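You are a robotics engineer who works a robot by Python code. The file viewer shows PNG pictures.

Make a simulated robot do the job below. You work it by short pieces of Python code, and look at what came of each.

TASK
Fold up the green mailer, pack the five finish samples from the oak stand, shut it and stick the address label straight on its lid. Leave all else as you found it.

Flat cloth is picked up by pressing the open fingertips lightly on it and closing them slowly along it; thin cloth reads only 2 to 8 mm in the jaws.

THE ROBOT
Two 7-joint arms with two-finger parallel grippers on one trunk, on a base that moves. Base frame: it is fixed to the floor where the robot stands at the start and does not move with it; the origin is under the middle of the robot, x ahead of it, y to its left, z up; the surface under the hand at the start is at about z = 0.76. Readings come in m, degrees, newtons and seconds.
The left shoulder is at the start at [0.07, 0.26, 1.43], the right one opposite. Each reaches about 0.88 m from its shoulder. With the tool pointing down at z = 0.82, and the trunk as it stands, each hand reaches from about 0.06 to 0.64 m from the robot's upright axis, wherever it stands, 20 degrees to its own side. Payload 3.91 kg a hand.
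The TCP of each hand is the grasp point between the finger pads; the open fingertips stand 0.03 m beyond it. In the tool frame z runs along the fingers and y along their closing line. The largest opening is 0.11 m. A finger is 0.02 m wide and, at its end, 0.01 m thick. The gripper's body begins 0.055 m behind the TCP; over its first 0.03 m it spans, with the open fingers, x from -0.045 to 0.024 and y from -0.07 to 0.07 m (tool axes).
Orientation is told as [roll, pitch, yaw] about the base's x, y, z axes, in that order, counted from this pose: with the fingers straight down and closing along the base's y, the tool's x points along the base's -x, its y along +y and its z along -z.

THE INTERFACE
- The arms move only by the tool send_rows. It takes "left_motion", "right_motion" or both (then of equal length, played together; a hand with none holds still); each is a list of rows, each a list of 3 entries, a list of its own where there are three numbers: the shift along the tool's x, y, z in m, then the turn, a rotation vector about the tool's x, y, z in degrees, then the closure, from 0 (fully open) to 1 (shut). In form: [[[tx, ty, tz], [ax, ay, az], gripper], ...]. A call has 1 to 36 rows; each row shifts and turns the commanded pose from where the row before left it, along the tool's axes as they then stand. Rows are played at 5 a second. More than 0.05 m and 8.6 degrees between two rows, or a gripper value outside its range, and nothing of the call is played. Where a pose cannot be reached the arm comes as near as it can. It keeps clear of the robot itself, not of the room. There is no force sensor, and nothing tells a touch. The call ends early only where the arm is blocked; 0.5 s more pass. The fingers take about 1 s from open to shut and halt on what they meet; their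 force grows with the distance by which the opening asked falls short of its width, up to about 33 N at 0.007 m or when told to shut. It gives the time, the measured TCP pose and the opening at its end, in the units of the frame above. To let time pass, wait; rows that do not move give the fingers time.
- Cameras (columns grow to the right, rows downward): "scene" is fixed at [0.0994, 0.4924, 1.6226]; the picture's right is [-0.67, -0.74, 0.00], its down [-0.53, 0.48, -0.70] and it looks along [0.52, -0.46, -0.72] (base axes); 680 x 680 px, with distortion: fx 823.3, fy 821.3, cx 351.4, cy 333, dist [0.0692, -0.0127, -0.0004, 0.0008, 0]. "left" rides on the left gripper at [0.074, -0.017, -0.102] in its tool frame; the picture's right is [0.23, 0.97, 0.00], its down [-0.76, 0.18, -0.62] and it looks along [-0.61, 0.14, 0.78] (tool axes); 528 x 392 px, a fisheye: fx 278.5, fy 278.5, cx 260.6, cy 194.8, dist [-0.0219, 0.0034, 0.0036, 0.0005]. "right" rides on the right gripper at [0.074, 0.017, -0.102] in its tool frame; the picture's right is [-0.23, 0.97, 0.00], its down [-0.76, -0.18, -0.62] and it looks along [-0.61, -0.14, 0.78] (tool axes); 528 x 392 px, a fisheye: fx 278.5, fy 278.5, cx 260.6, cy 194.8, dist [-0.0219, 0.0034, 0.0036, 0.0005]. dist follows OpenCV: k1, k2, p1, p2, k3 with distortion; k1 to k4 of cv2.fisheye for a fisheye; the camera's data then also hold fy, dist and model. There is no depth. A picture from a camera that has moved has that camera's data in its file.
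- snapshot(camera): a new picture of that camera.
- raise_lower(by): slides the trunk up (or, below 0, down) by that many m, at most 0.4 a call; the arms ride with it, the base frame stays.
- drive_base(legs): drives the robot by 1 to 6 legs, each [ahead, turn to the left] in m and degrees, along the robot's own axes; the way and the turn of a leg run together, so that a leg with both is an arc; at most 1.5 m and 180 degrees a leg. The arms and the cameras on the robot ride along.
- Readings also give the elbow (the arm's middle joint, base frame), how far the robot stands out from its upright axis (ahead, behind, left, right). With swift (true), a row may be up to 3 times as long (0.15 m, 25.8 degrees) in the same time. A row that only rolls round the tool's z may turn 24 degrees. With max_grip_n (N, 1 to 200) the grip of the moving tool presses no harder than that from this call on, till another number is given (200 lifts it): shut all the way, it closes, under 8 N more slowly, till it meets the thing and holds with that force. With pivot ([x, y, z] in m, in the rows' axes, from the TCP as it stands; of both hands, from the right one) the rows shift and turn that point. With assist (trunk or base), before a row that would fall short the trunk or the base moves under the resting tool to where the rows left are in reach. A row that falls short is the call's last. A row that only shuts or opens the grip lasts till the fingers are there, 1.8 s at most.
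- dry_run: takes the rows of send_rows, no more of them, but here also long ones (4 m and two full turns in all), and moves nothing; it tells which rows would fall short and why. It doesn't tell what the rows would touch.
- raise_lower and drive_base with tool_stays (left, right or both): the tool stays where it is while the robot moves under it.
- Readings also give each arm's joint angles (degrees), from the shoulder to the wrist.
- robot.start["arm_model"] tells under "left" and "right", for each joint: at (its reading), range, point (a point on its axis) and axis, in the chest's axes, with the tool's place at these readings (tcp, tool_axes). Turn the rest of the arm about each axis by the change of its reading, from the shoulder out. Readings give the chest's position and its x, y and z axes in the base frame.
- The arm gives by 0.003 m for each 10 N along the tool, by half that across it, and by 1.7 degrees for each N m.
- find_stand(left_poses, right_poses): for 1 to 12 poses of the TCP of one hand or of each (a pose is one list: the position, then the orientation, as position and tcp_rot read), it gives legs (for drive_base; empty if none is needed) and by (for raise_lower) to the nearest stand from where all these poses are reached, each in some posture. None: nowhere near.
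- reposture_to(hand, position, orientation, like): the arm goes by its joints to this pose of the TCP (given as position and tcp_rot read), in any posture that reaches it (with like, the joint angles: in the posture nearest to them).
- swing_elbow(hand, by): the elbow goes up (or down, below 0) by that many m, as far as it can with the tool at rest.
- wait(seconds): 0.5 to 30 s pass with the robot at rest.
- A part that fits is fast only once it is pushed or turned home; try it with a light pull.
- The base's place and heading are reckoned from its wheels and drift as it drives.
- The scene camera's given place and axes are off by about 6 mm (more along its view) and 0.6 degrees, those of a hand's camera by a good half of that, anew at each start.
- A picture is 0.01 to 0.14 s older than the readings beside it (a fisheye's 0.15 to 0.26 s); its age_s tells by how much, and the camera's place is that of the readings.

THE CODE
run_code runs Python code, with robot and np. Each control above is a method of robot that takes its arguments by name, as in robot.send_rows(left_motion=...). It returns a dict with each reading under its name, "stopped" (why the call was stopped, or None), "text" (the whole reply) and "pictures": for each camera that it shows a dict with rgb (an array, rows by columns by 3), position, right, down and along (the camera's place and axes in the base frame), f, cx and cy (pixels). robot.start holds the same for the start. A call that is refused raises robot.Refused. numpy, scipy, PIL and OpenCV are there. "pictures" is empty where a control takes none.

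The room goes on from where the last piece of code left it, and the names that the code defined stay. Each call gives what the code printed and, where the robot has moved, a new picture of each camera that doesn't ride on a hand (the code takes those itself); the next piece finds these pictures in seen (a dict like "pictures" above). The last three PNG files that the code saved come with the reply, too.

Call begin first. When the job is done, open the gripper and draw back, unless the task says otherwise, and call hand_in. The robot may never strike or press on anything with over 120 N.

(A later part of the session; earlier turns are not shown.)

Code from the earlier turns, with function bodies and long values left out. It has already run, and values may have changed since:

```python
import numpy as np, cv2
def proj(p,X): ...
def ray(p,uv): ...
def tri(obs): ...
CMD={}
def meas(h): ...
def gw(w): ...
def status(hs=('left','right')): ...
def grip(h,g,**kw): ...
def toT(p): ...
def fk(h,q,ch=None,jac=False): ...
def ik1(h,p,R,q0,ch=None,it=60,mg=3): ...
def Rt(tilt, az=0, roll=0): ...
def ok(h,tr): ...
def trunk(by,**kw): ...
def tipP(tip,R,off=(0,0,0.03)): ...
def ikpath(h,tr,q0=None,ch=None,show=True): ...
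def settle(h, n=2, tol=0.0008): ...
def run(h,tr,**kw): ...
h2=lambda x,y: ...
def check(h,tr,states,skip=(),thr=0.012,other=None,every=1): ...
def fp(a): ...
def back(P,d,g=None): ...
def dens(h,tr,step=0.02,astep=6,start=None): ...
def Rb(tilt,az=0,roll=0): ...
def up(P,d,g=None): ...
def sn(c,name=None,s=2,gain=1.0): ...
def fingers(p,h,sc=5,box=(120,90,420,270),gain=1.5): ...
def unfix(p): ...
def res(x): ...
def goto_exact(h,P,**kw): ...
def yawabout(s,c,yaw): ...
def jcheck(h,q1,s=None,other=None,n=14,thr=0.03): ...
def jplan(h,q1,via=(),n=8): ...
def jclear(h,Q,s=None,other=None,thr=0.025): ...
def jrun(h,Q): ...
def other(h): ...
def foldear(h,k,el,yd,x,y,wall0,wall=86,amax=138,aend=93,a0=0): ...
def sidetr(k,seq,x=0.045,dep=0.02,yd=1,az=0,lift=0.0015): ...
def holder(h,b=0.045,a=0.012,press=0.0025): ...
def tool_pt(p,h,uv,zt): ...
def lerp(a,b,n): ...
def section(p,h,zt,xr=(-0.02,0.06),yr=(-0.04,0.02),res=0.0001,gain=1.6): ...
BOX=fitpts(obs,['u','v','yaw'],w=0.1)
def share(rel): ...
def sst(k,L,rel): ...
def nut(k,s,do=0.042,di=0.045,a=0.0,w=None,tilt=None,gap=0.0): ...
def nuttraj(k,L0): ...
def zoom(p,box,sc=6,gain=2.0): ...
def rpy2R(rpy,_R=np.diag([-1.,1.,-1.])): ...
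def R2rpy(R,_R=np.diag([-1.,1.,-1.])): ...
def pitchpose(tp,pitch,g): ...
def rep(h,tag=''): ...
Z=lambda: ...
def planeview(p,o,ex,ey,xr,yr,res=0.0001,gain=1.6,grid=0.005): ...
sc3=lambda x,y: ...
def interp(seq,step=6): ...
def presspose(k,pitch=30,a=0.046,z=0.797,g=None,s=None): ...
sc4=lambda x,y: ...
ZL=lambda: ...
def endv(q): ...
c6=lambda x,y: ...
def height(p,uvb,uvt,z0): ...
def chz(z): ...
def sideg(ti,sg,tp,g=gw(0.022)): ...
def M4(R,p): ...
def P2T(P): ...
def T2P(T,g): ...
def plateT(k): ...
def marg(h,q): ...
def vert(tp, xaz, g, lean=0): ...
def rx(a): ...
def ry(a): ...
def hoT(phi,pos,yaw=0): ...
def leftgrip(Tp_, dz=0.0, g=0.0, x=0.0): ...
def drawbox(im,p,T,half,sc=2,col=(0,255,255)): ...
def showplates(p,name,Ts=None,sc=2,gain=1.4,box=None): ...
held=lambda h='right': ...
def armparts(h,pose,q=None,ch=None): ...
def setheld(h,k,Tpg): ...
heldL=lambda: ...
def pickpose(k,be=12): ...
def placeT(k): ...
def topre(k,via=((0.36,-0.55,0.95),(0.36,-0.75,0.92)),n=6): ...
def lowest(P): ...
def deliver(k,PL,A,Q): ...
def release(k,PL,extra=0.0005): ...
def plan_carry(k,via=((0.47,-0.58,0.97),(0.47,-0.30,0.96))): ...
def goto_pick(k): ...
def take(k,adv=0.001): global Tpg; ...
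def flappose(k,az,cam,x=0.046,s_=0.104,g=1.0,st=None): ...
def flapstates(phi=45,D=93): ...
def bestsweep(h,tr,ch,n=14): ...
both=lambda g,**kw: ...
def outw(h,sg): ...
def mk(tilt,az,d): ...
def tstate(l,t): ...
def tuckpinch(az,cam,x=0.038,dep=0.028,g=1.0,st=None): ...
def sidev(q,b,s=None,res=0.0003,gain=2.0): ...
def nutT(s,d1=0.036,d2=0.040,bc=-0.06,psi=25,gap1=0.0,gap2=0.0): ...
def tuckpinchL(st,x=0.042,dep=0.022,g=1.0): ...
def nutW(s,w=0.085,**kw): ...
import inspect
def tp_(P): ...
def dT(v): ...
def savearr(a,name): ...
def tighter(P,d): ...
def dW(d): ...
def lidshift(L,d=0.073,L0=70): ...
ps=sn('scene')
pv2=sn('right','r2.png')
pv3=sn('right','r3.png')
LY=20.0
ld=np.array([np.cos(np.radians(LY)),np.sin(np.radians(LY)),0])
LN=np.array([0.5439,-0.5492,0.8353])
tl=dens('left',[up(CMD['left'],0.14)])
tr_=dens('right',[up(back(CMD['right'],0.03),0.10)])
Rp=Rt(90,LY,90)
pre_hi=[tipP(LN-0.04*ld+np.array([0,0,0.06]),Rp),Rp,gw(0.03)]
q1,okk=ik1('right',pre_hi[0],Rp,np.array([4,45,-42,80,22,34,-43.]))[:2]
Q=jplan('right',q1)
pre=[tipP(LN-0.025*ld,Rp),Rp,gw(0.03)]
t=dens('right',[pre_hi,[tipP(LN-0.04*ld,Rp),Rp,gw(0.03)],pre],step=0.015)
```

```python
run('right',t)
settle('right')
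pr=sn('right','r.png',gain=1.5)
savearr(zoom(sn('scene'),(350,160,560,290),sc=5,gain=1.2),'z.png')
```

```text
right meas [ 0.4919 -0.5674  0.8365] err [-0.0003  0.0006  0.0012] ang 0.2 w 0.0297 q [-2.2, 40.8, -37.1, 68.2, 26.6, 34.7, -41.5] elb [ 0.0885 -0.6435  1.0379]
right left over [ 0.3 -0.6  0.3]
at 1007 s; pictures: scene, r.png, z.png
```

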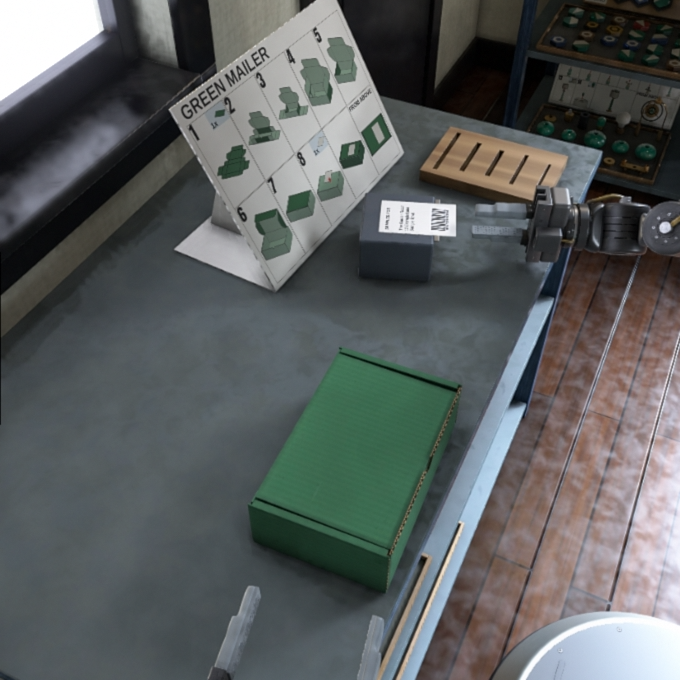

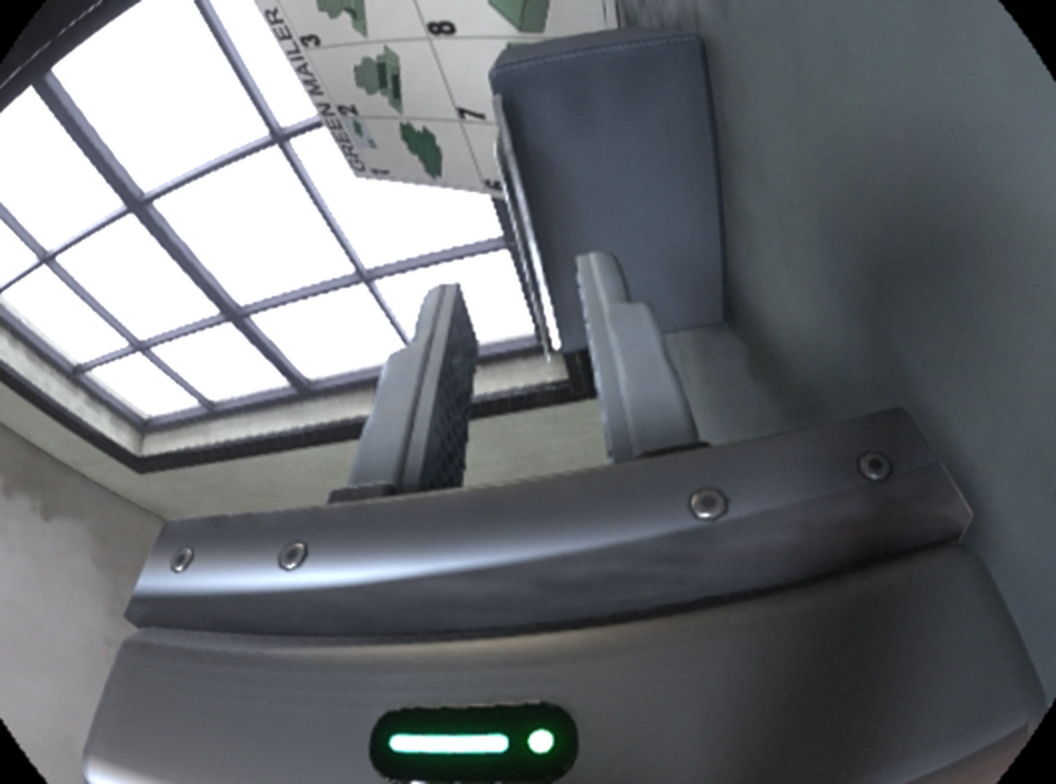

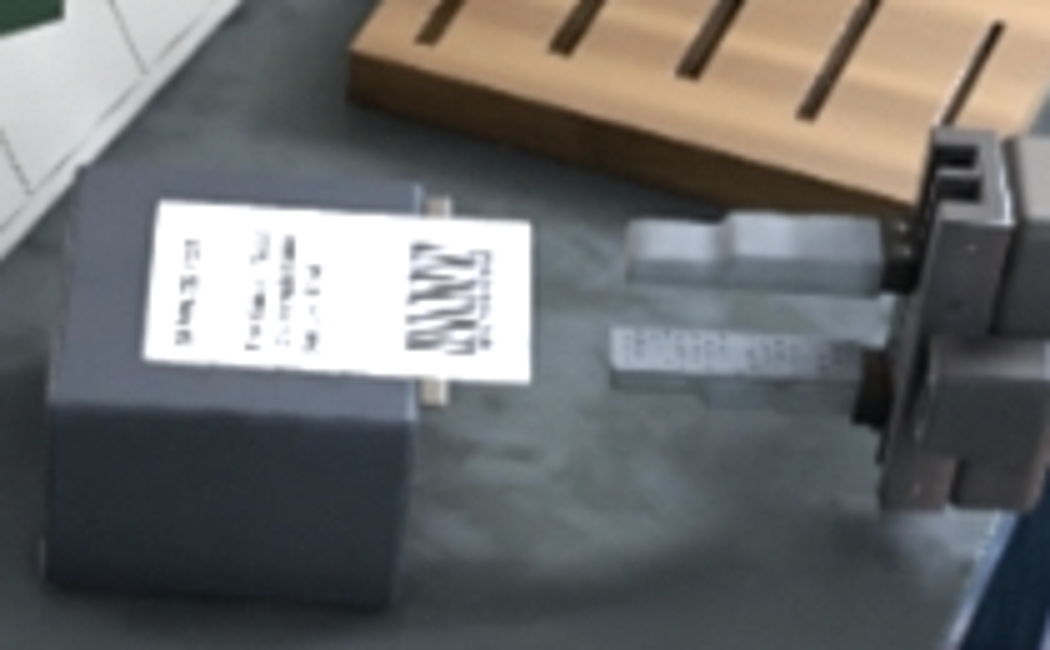

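```python
lat=np.array([-ld[1],ld[0],0])
a=planeview(pr,LN,lat,np.array([0,0,1.0]),(-0.06,0.06),(-0.025,0.025),res=0.0001,gain=1.6,grid=0.005)
print(a.shape)
savearr(a,'pv.png')
savearr(zoom(pr,(215,30,315,200),sc=7,gain=1.6),'z.png')
```

```text
(500, 1200, 3)
at 1007 s; pictures: pv.png, z.png
```

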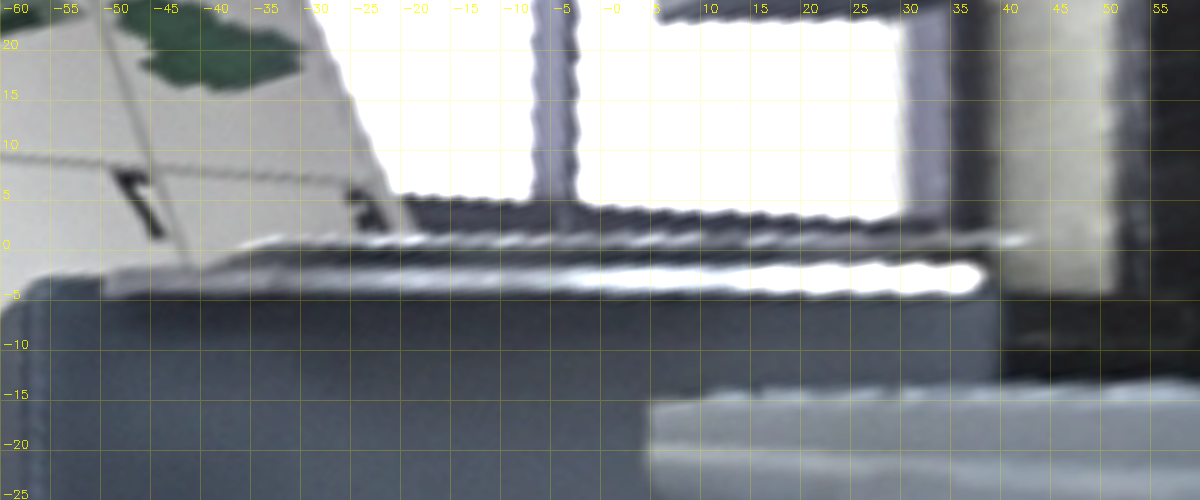

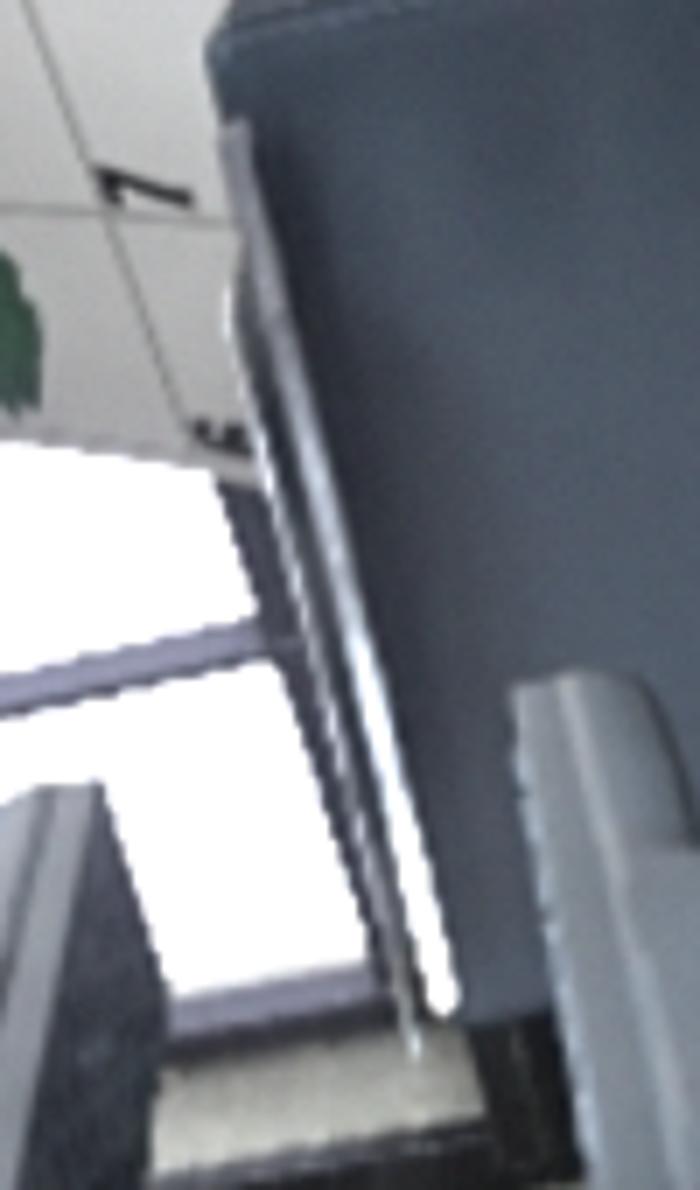

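```python
LN2=LN+np.array([0,0,0.0007])+0.001*lat
G0=[tipP(LN2+0.017*ld,Rp),Rp,gw(0.02)]
run('right',dens('right',[G0],step=0.01))
settle('right')
pr=sn('right','r.png',gain=1.5)
savearr(zoom(sn('scene'),(350,160,560,290),sc=5,gain=1.0),'z.png')
savearr(planeview(pr,LN,lat,np.array([0,0,1.0]),(-0.06,0.06),(-0.025,0.025),res=0.0001,gain=1.6,grid=0.005),'pv.png')
```

```text
right meas [ 0.5332 -0.5529  0.8361] err [ 0.0018 -0.0002  0.0001] ang 0.1 w 0.0198 q [3.8, 38.0, -38.5, 64.2, 23.7, 33.7, -42.6] elb [ 0.1173 -0.6266  1.0316]
right left over [-0.6 -0.   0.6]
at 1010 s; pictures: scene, r.png, z.png, pv.png
```

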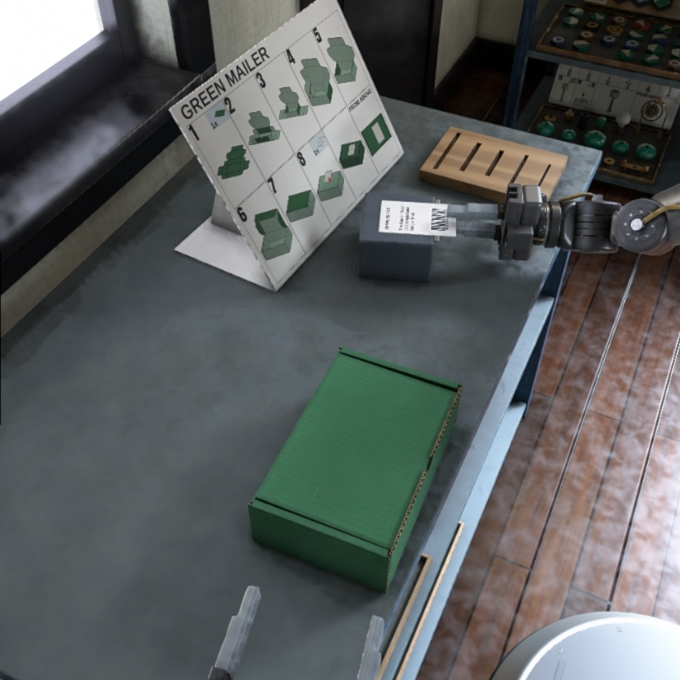

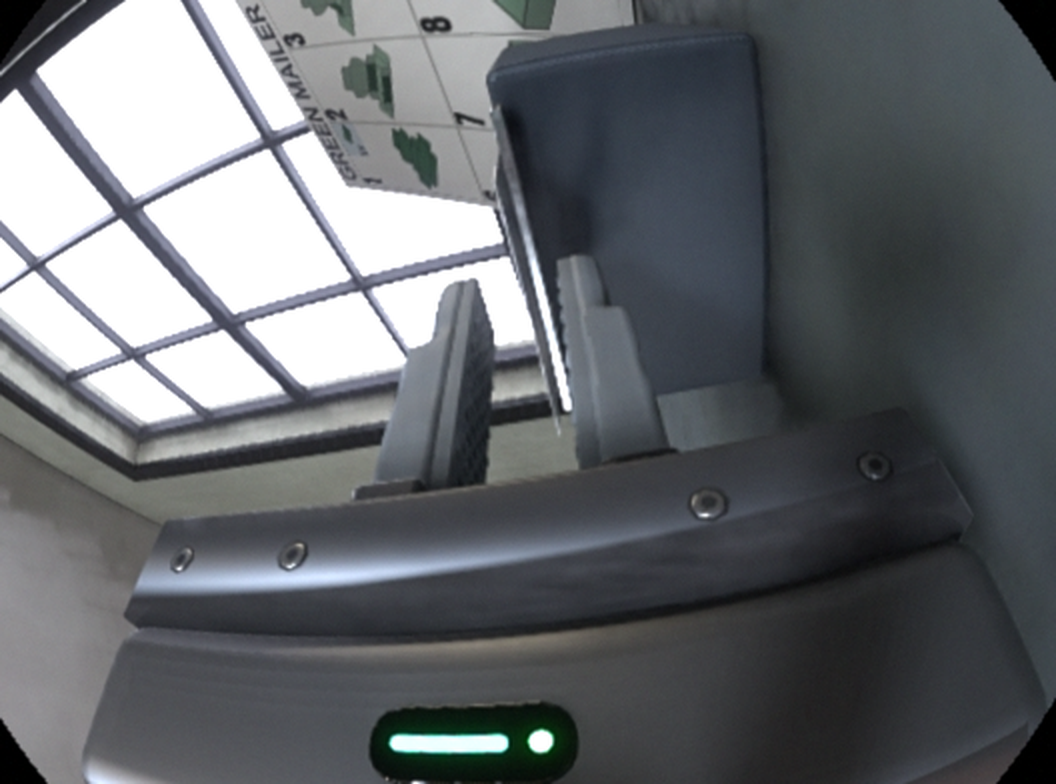

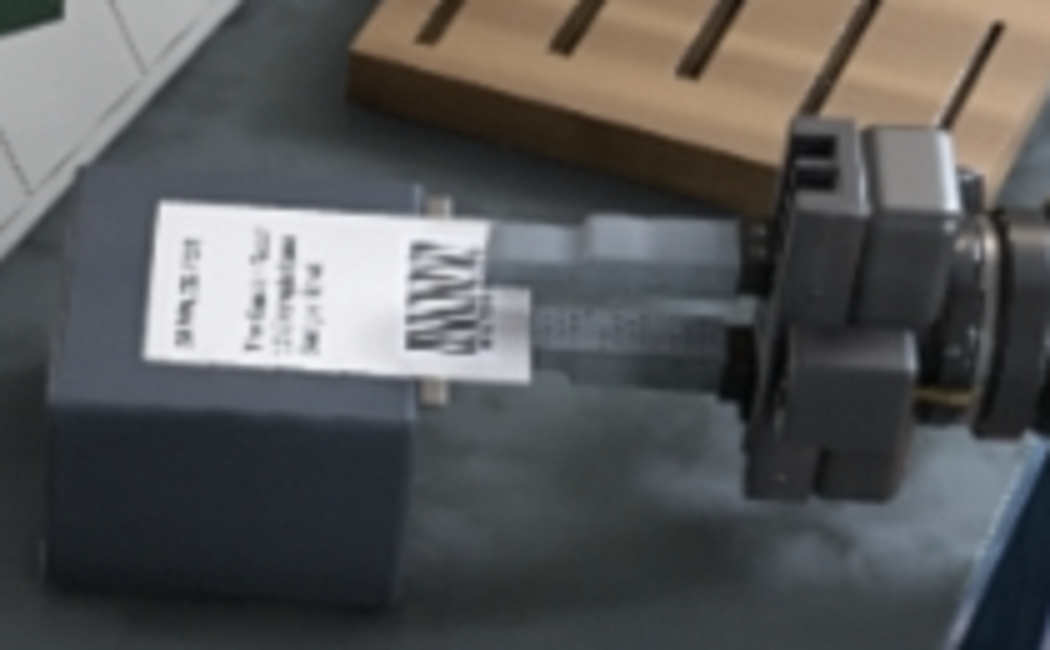

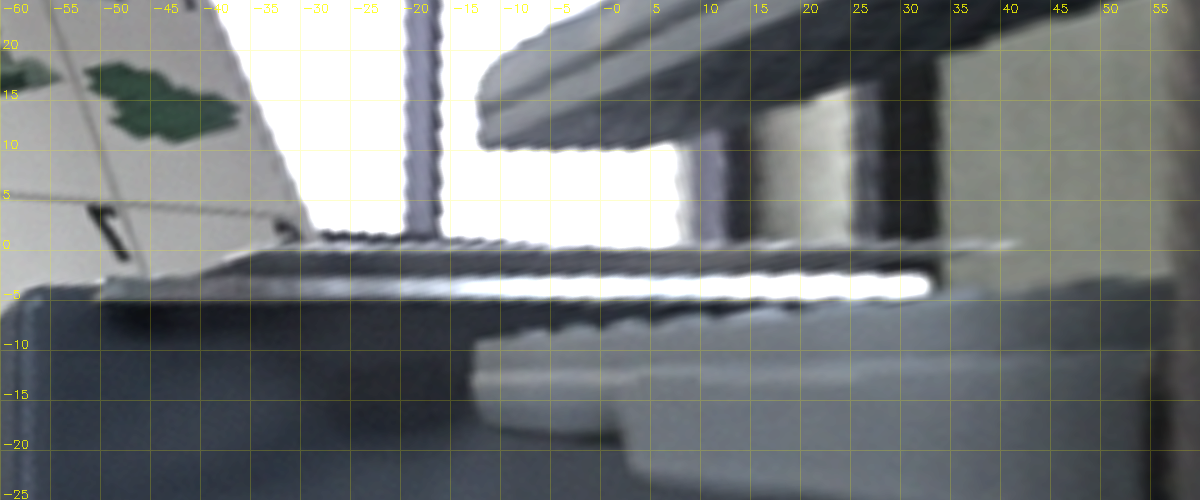

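```python
P=CMD['right']
run('right',[[P[0],P[1],g] for g in (gw(0.014),gw(0.009),gw(0.005),gw(0.002),1.0,1.0,1.0,1.0)],max_grip_n=25)
rep('right')
pr=sn('right','r.png',gain=1.5)
savearr(zoom(sn('scene'),(350,160,560,290),sc=5,gain=1.0),'z.png')
```

```text
right meas [ 0.5313 -0.5526  0.8362] err [ 0.0015 -0.0006 -0.0008] ang 0.1 w 0.0 q [3.4, 38.3, -38.5, 65.2, 23.8, 33.1, -42.7] elb [ 0.1136 -0.6264  1.0323]
 [ 0.5595 -0.5423  0.8361] [ 1.5 -0.6 -0.8] ang 0.1 0.0
at 1013 s; pictures: scene, r.png, z.png
```

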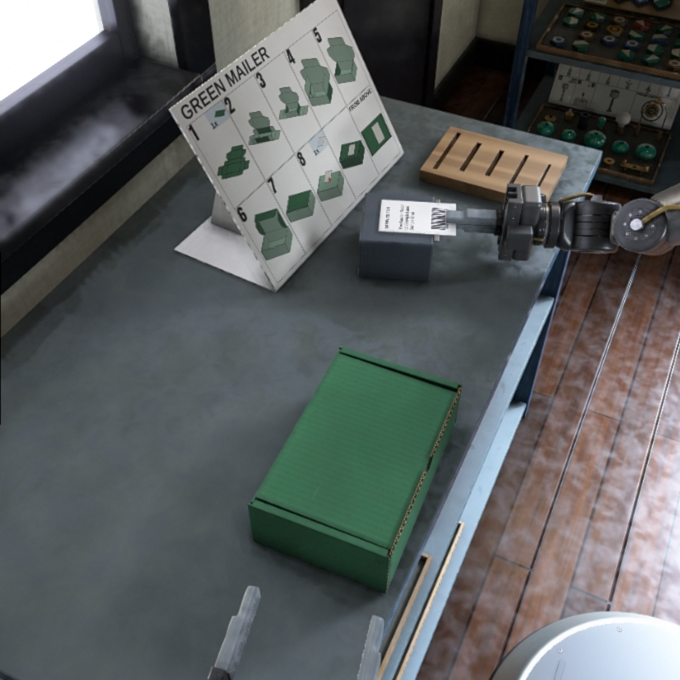

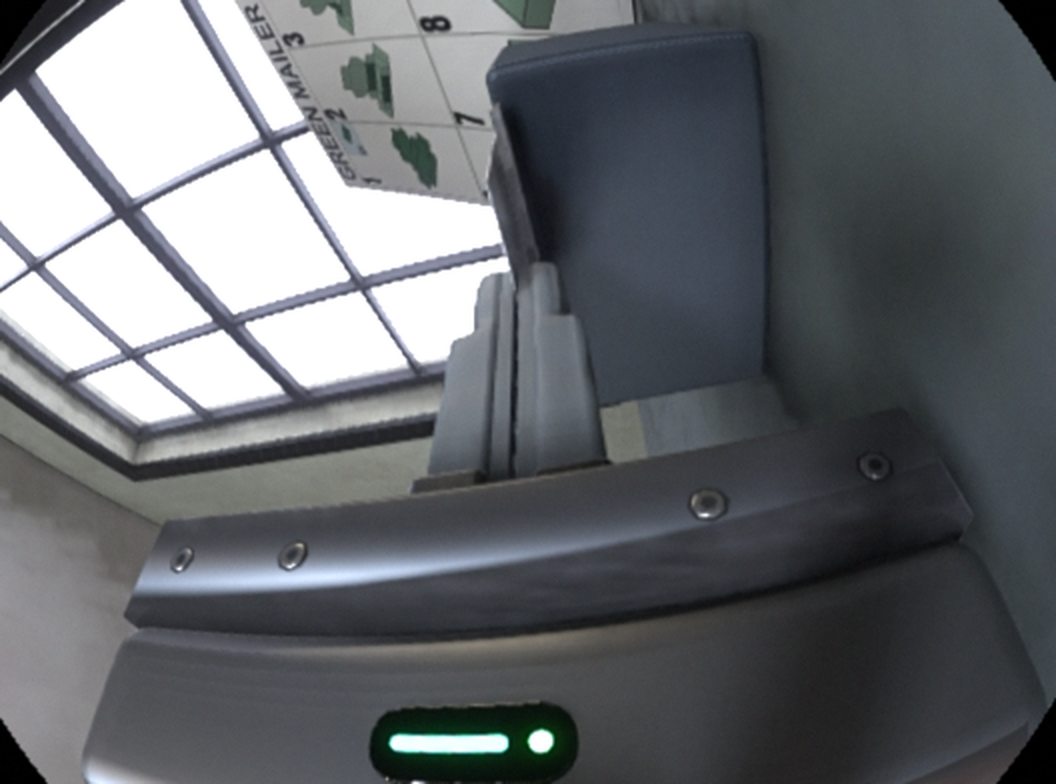

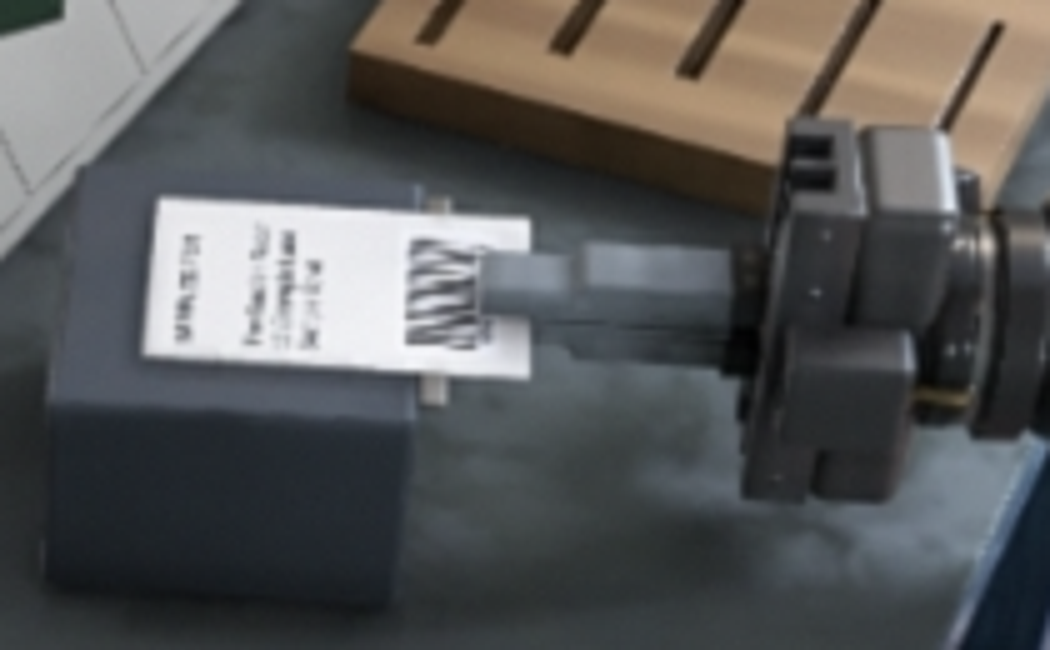

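```python
P=CMD['right']; PG=[P[0].copy(),P[1].copy(),1.0]; MG=meas('right')
run('right',[up(PG,d) for d in (0.002,0.004,0.007,0.01)])
z1=zoom(sn('scene'),(350,160,560,290),sc=5,gain=1.0)
pr=sn('right','r.png',gain=1.5)
savearr(z1,'z.png')
```

```text
right meas [ 0.5286 -0.5536  0.8486] err [-0.0012 -0.0015  0.0016] ang 0.1 w 0.0 q [2.6, 39.8, -38.4, 68.2, 23.8, 31.2, -42.7] elb [ 0.1095 -0.6354  1.0361]
at 1014 s; pictures: scene, r.png, z.png
```

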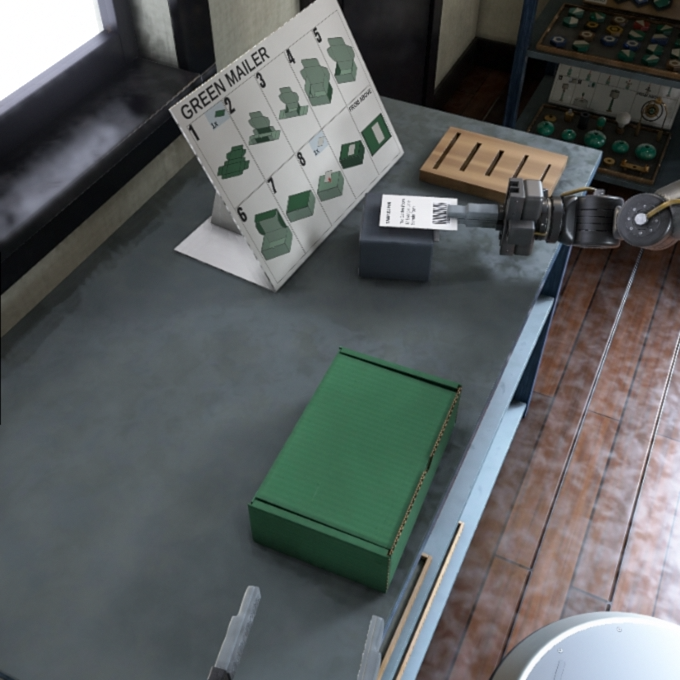

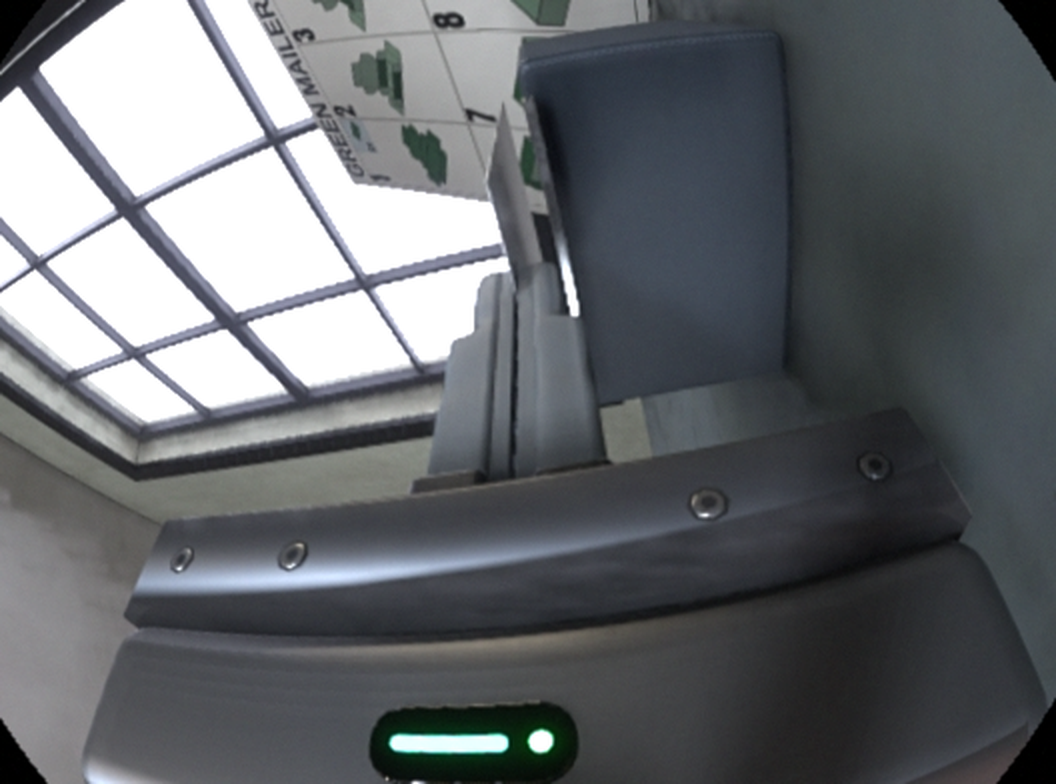

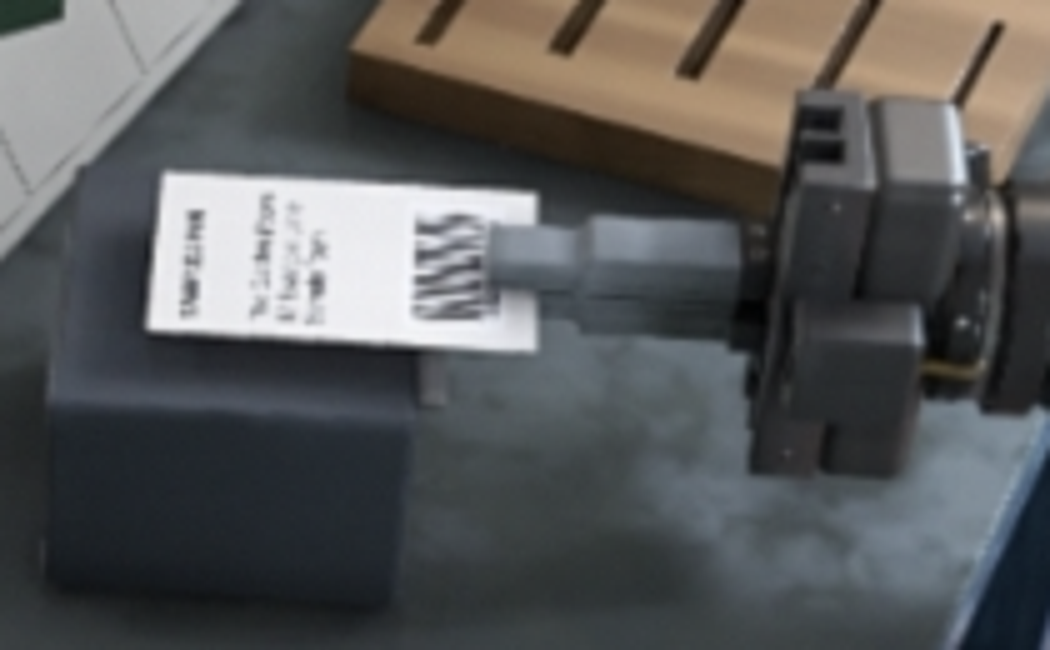

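```python
run('right',dens('right',[up(PG,0.03),up(back(PG,0.03),0.07)],step=0.015))
Rl1=Rb(58,-85,0)
L1=[tipP([0.50,-0.04,0.93],Rl1),Rl1,0.0]
t=dens('left',[L1]); ikpath('left',t); print(ok('left',t)); check('left',t,[BOX]*len(t),thr=0.03,other=other('left'))
run('left',t)
pb1=sn('left','l.png',gain=1.4)
```

```text
right meas [ 0.503  -0.5602  0.9078] err [0.0014 0.0022 0.0008] ang 0.1 w 0.0 q [-4.9, 48.9, -35.9, 85.9, 26.0, 22.2, -41.8] elb [ 0.0754 -0.6805  1.0746]
0 True [  41.   59.  -98.   81.   24.   58. -124.] [0.22 0.42 1.17]
1 True [  46.   59. -102.   85.   20.   53. -127.] [0.24 0.42 1.18]
2 True [  50.   58. -105.   88.   16.   47. -129.] [0.25 0.42 1.19]
3 True [  53.   57. -107.   90.   12.   42. -130.] [0.26 0.41 1.19]
4 True [  57.   56. -108.   93.    8.   37. -130.] [0.27 0.41 1.2 ]
5 True [  60.   55. -109.   95.    4.   32. -130.] [0.29 0.4  1.21]
6 True [  62.   53. -110.   96.    1.   28. -130.] [0.3  0.39 1.21]
7 True [  65.   51. -110.   98.   -3.   23. -129.] [0.32 0.38 1.22]
8 True [  67.   48. -111.   98.   -6.   19. -127.] [0.33 0.37 1.22]
9 True [  69.   45. -111.   99.   -9.   15. -125.] [0.35 0.36 1.23]
True
check left 10 {}
left meas [ 0.4989 -0.0155  0.9453] err [ 0.0015 -0.0008 -0.0006] ang 0.5 w 0.1078 q [68.5, 45.5, -108.9, 98.7, -11.0, 15.3, -125.5] elb [0.3453 0.3582 1.223 ]
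at 1018 s; pictures: scene, l.png
```

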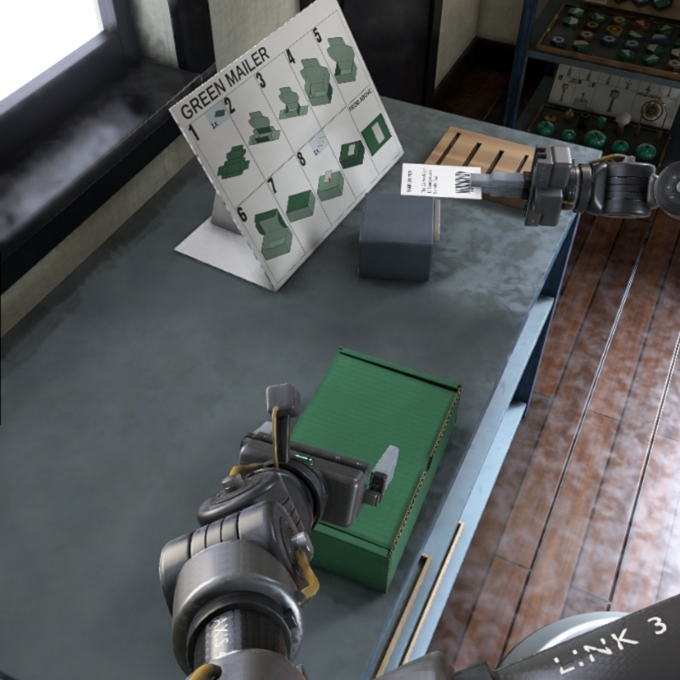

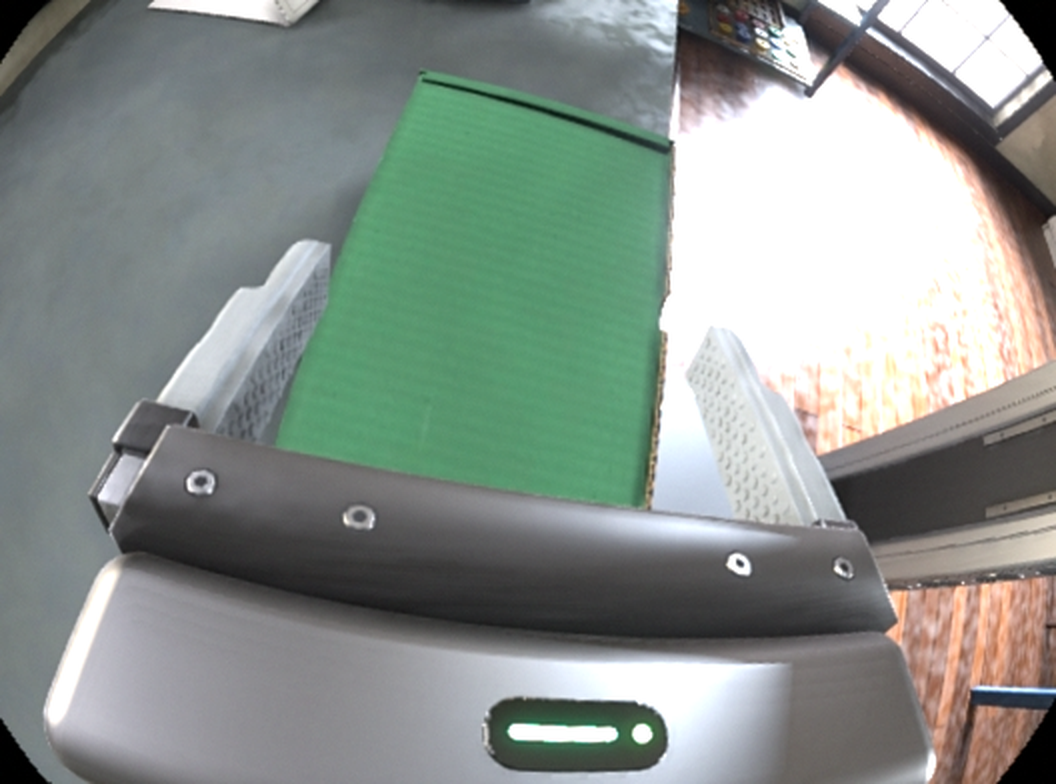

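```python
Rl2=Rb(45,-80,0)
L2=[tipP([0.51,0.06,0.95],Rl2),Rl2,0.0]
Rl3=Rb(42,-85,0)
L3=[tipP([0.50,-0.13,0.91],Rl3),Rl3,0.0]
t=dens('left',[L2]); print(ok('left',t)); run('left',t); pb2=sn('left','l2.png',gain=1.2)
t=dens('left',[L3]); print(ok('left',t)); check('left',t,[BOX]*len(t),thr=0.03,other=other('left')); run('left',t); pb3=sn('left','l3.png',gain=1.2)
```

```text
True
left meas [0.5063 0.0811 0.9705] err [ 0.0003  0.0003 -0.0007] ang 0.1 w 0.1078 q [80.0, 54.7, -112.9, 103.9, -23.2, 11.9, -122.0] elb [0.3193 0.402  1.2839]
True
check left 10 {}
left meas [ 0.4966 -0.108   0.9322] err [-0.0014  0.002  -0.0001] ang 0.4 w 0.1078 q [74.2, 28.9, -110.2, 99.5, -24.3, -4.3, -112.7] elb [0.4137 0.2654 1.2333]
at 1023 s; pictures: scene, l2.png, l3.png
```

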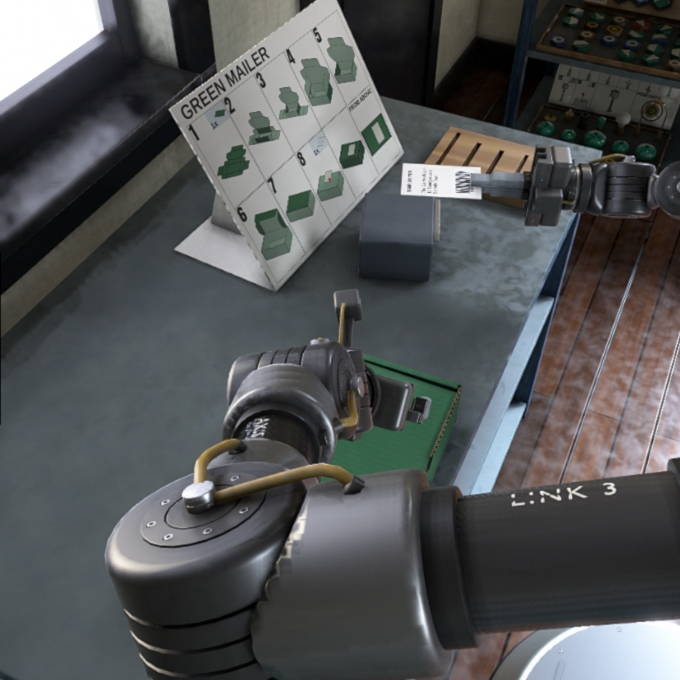

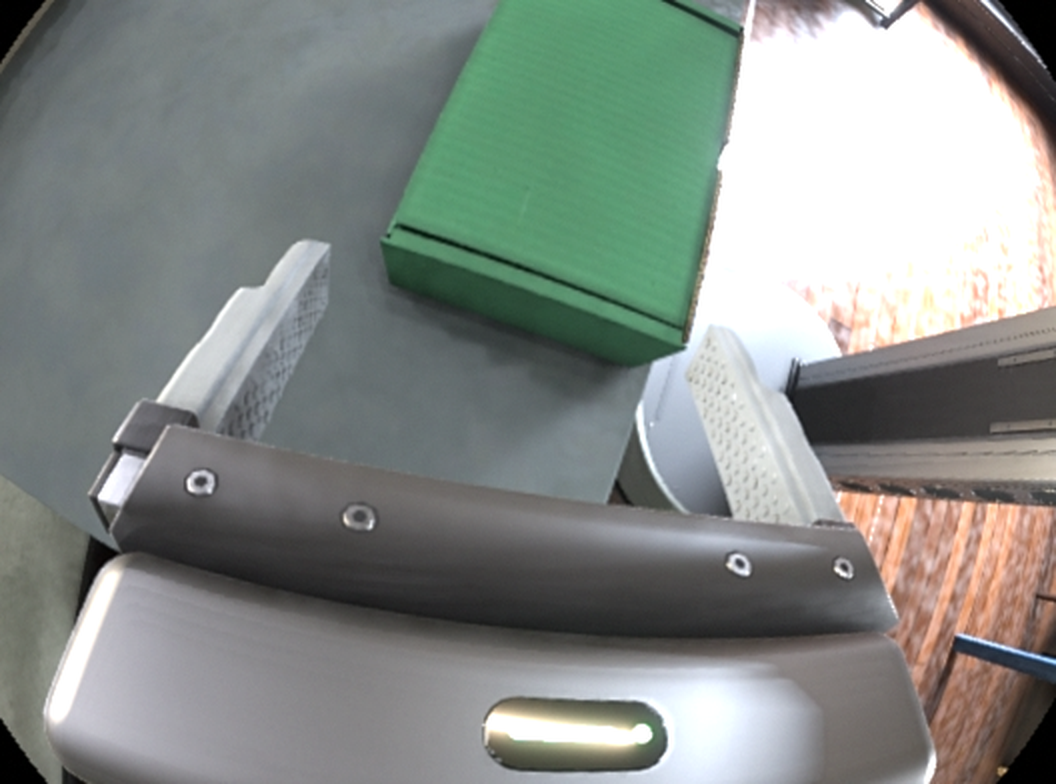

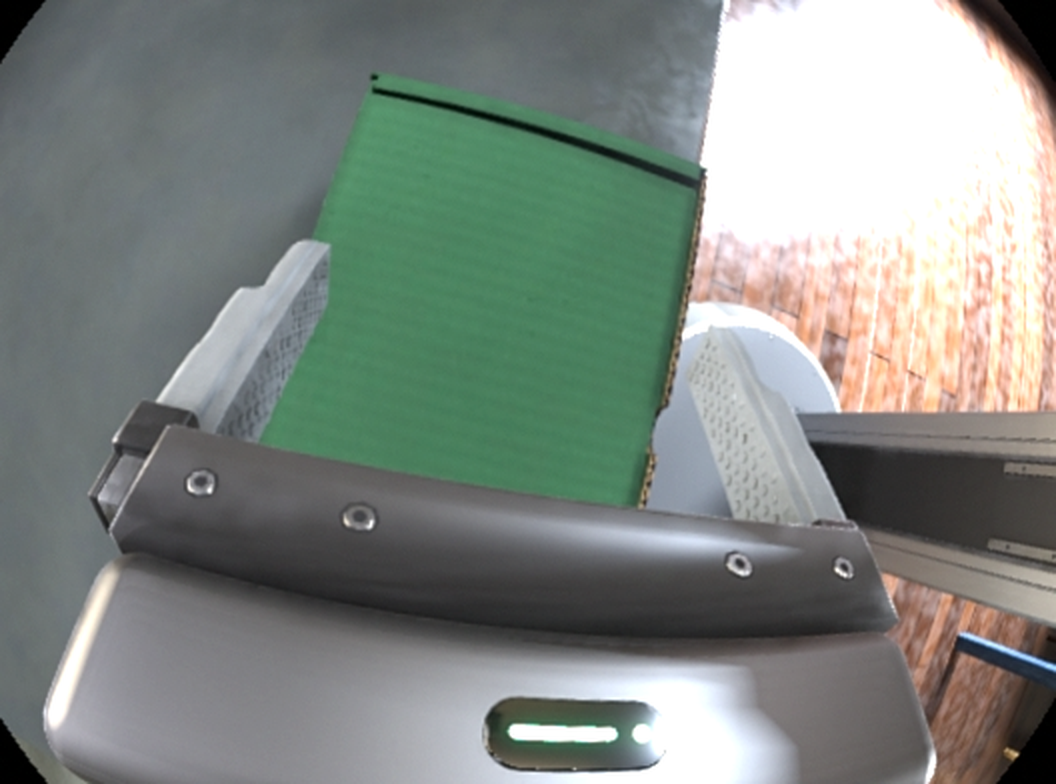

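```python
print('BR slit',tri([(pb1,h2(423,78)),(pb3,h2(372,91))]))
print('FR slit',tri([(pb1,h2(670,150)),(pb2,h2(740,35)),(pb3,h2(699,185))]))
print('BR',tri([(pb1,h2(421,71)),(pb3,h2(373,74))]))
print('FR',tri([(pb1,h2(675,143)),(pb2,h2(745,28)),(pb3,h2(707,169))]))
print('n1',tri([(pb1,h2(666,297)),(pb2,h2(723,148)),(pb3,h2(663,408))]))
print('n2',tri([(pb1,h2(664,332)),(pb2,h2(721,172)),(pb3,h2(653,453))]))
def topv(p,z=0.8395,res=0.0004,gain=1.2,grid=0.01):
    # picture right = -V, up = +U, about (0.5,-0.11)
    return planeview(p,np.array([0.5,-0.11,z]),np.array([0,-1.0,0]),np.array([1.0,0,0]),(-0.14,0.14),(-0.10,0.10),res=res,gain=gain,grid=grid)
savearr(np.concatenate([np.concatenate([topv(pb1),topv(pb2)],1),np.concatenate([topv(pb3),topv(ps)],1)],0),'tv.png')
```

```text
BR slit (array([ 0.584 , -0.2224,  0.841 ]), [array([-0.4, -0.2]), array([0.5, 0.2])])
FR slit (array([ 0.4268, -0.2321,  0.836 ]), [array([-0.9,  0. ]), array([1.3, 0.2]), array([-0.8, -0.2])])
BR (array([ 0.5894, -0.2353,  0.8352]), [array([-0.3, -0.2]), array([0.4, 0.2])])
FR (array([ 0.4238, -0.2432,  0.8351]), [array([-1. , -0.8]), array([1.2, 0.8]), array([-0.7,  0. ])])
n1 (array([ 0.4186, -0.1239,  0.832 ]), [array([-1.3,  0.7]), array([ 2. , -0.1]), array([-1.4, -0.5])])
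n2 (array([ 0.4174, -0.1034,  0.833 ]), [array([-0.9,  0. ]), array([1.3, 0.2]), array([-0.8, -0.2])])
at 1023 s; pictures: tv.png
```

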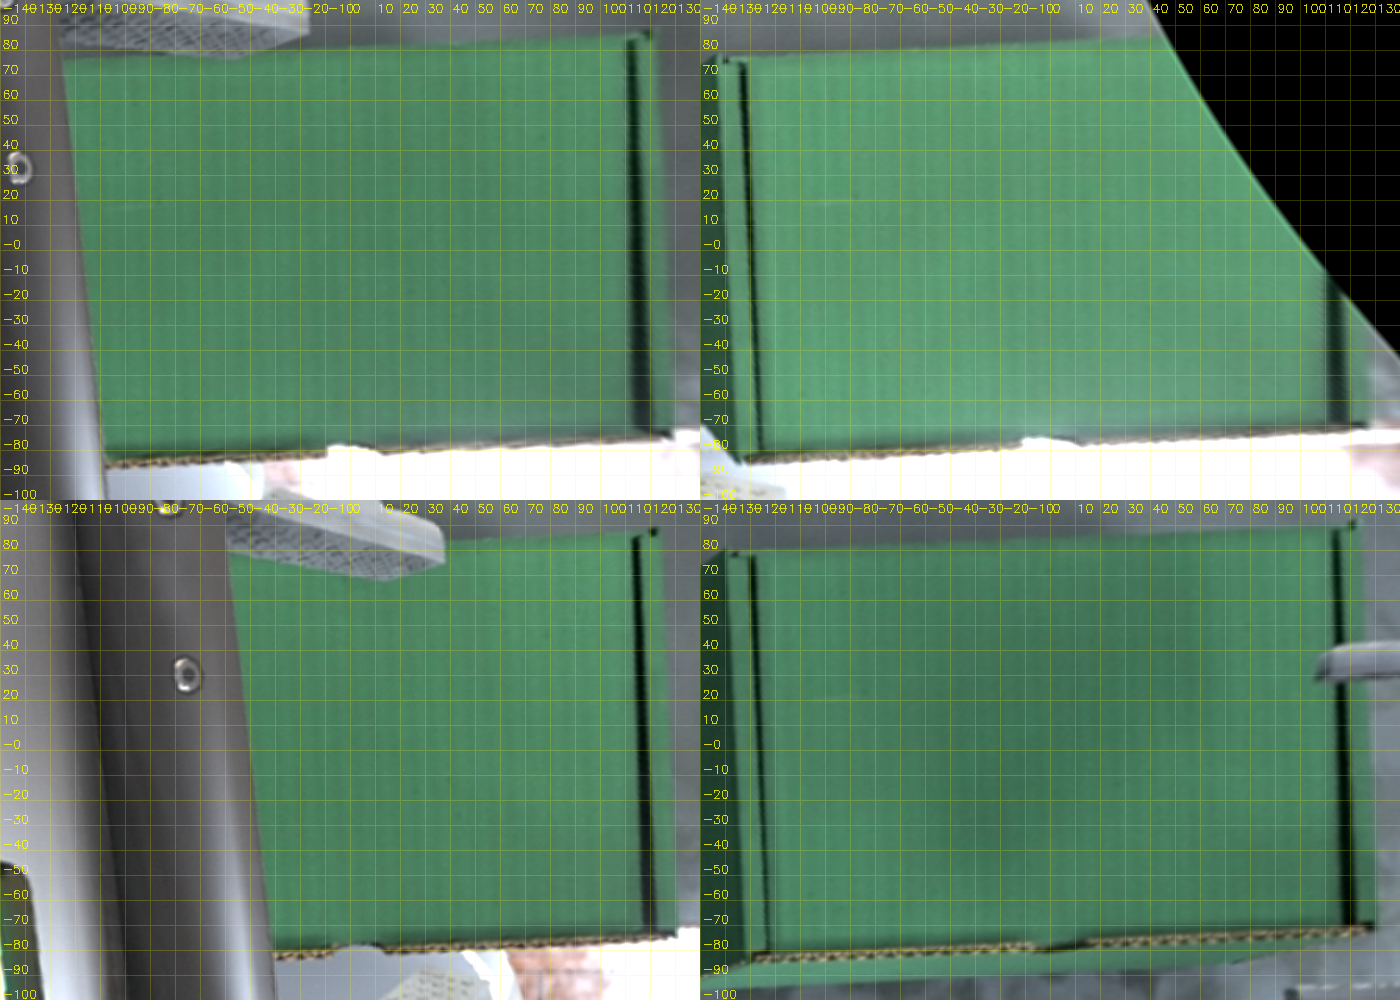

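```python
savearr(np.concatenate([zoom(pv2,(380,50,528,175),sc=6,gain=1.8),zoom(pv3,(345,0,470,125),sc=6,gain=1.8)],1),'z.png')
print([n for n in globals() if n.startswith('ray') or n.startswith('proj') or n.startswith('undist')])
```

```text
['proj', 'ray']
at 1023 s; pictures: z.png
```

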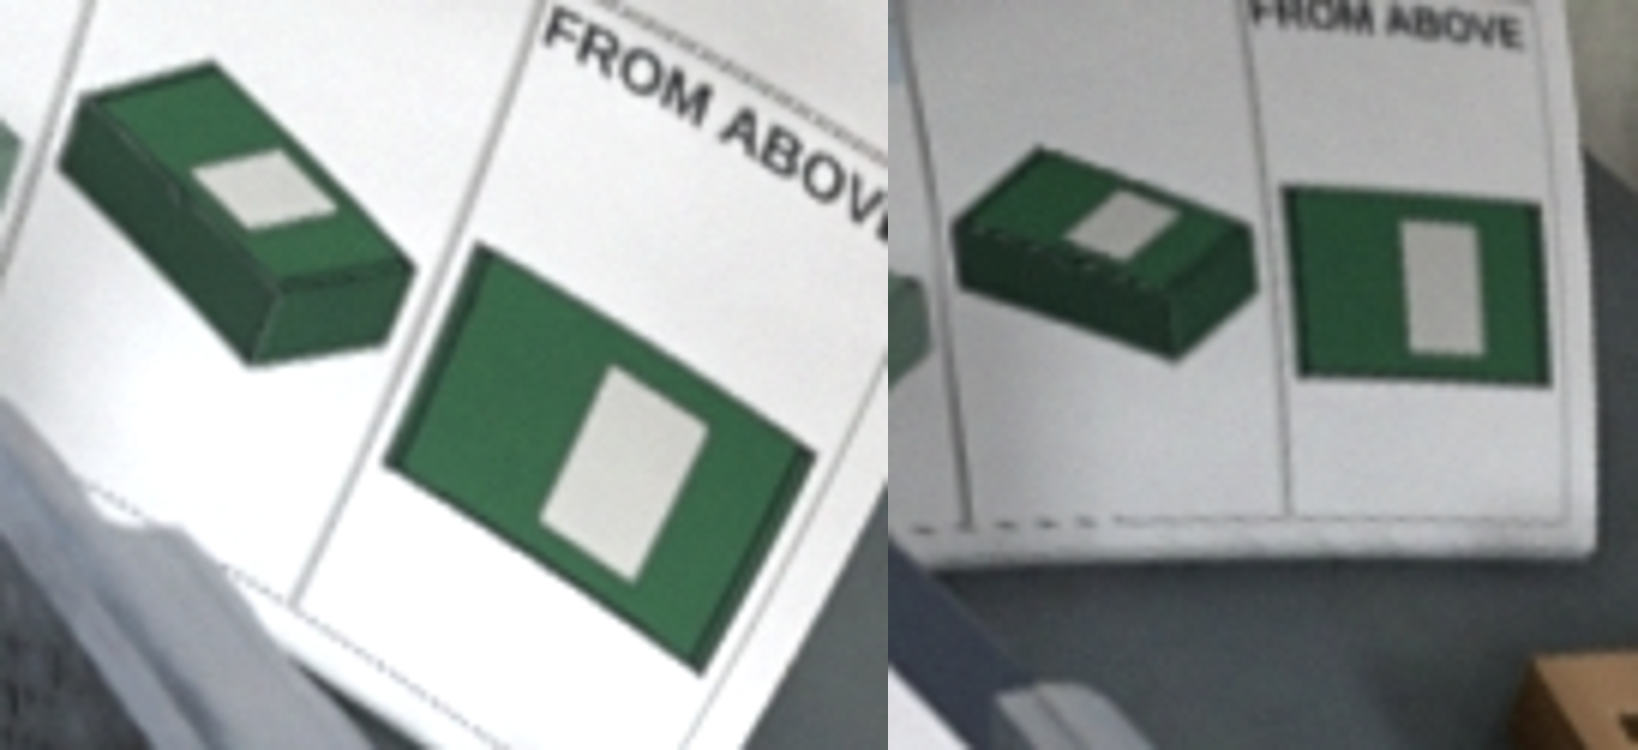

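```python
import cv2
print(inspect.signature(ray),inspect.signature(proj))
def nrm(p,uv):
    r=ray(p,uv)
    r=np.array(r[1] if isinstance(r,tuple) else r,float)
    return r
def cardfit(p,box,lab,off,sc):
    f=lambda q:[(off[0]+(x+0.5)/sc-0.5,off[1]+(y+0.5)/sc-0.5) for x,y in q]
    D=np.array([nrm(p,uv) for uv in f(box)+f(lab)])
    c=D.mean(0); c/=np.linalg.norm(c); a=np.cross(c,[0,0,1]); a/=np.linalg.norm(a); b=np.cross(c,a)
    N=np.stack([D@a/(D@c),D@b/(D@c)],1)
    Hh,_=cv2.findHomography(N[:4],np.array([[-127.5,83],[127.5,83],[127.5,-83],[-127.5,-83]]))
    L=cv2.perspectiveTransform(N[4:][None],Hh)[0]
    print(np.round(L,1),'centre',L.mean(0))
cardfit(pv2,[(477,240),(819,455),(701,676),(383,463)],[(612,364),(709,427),(636,584),(540,520)],(380,50),6)
cardfit(pv3,[(1281-888,184),(1541-888,203),(1552-888,386),(1298-888,377)],[(1400-888,220),(1478-888,223),(1485-888,355),(1409-888,353)],(345,0),6)
```

```text
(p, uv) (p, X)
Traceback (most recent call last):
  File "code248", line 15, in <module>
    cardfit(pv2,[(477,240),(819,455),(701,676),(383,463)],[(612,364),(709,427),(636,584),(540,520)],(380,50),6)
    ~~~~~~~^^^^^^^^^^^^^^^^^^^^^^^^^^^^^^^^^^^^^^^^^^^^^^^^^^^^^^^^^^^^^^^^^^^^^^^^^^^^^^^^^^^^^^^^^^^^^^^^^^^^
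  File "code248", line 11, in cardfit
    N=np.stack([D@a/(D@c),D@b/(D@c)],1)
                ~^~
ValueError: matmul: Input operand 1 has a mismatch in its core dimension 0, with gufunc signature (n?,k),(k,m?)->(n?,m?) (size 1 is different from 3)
at 1023 s; pictures: none, as the robot has not moved
```

```python
print(ray(pv2,(400,100)))
def nrm(p,uv):
    r=ray(p,uv)
    r=np.array(r[1] if isinstance(r,tuple) else r,float)
    return r.reshape(-1)[-3:]
cardfit(pv2,[(477,240),(819,455),(701,676),(383,463)],[(612,364),(709,427),(636,584),(540,520)],(380,50),6)
cardfit(pv3,[(1281-888,184),(1541-888,203),(1552-888,386),(1298-888,377)],[(1400-888,220),(1478-888,223),(1485-888,355),(1409-888,353)],(345,0),6)
```

```text
[[ 0.7522  0.2022 -0.6272]]
[[-17.1  57.5]
 [ 56.2  57.3]
 [ 59.6 -57.5]
 [-16.4 -58. ]] centre [20.5655 -0.19  ]
[[-19.   57. ]
 [ 59.1  59.4]
 [ 57.1 -58.5]
 [-20.  -59.8]] centre [19.3109 -0.4675]
at 1023 s; pictures: none, as the robot has not moved
```

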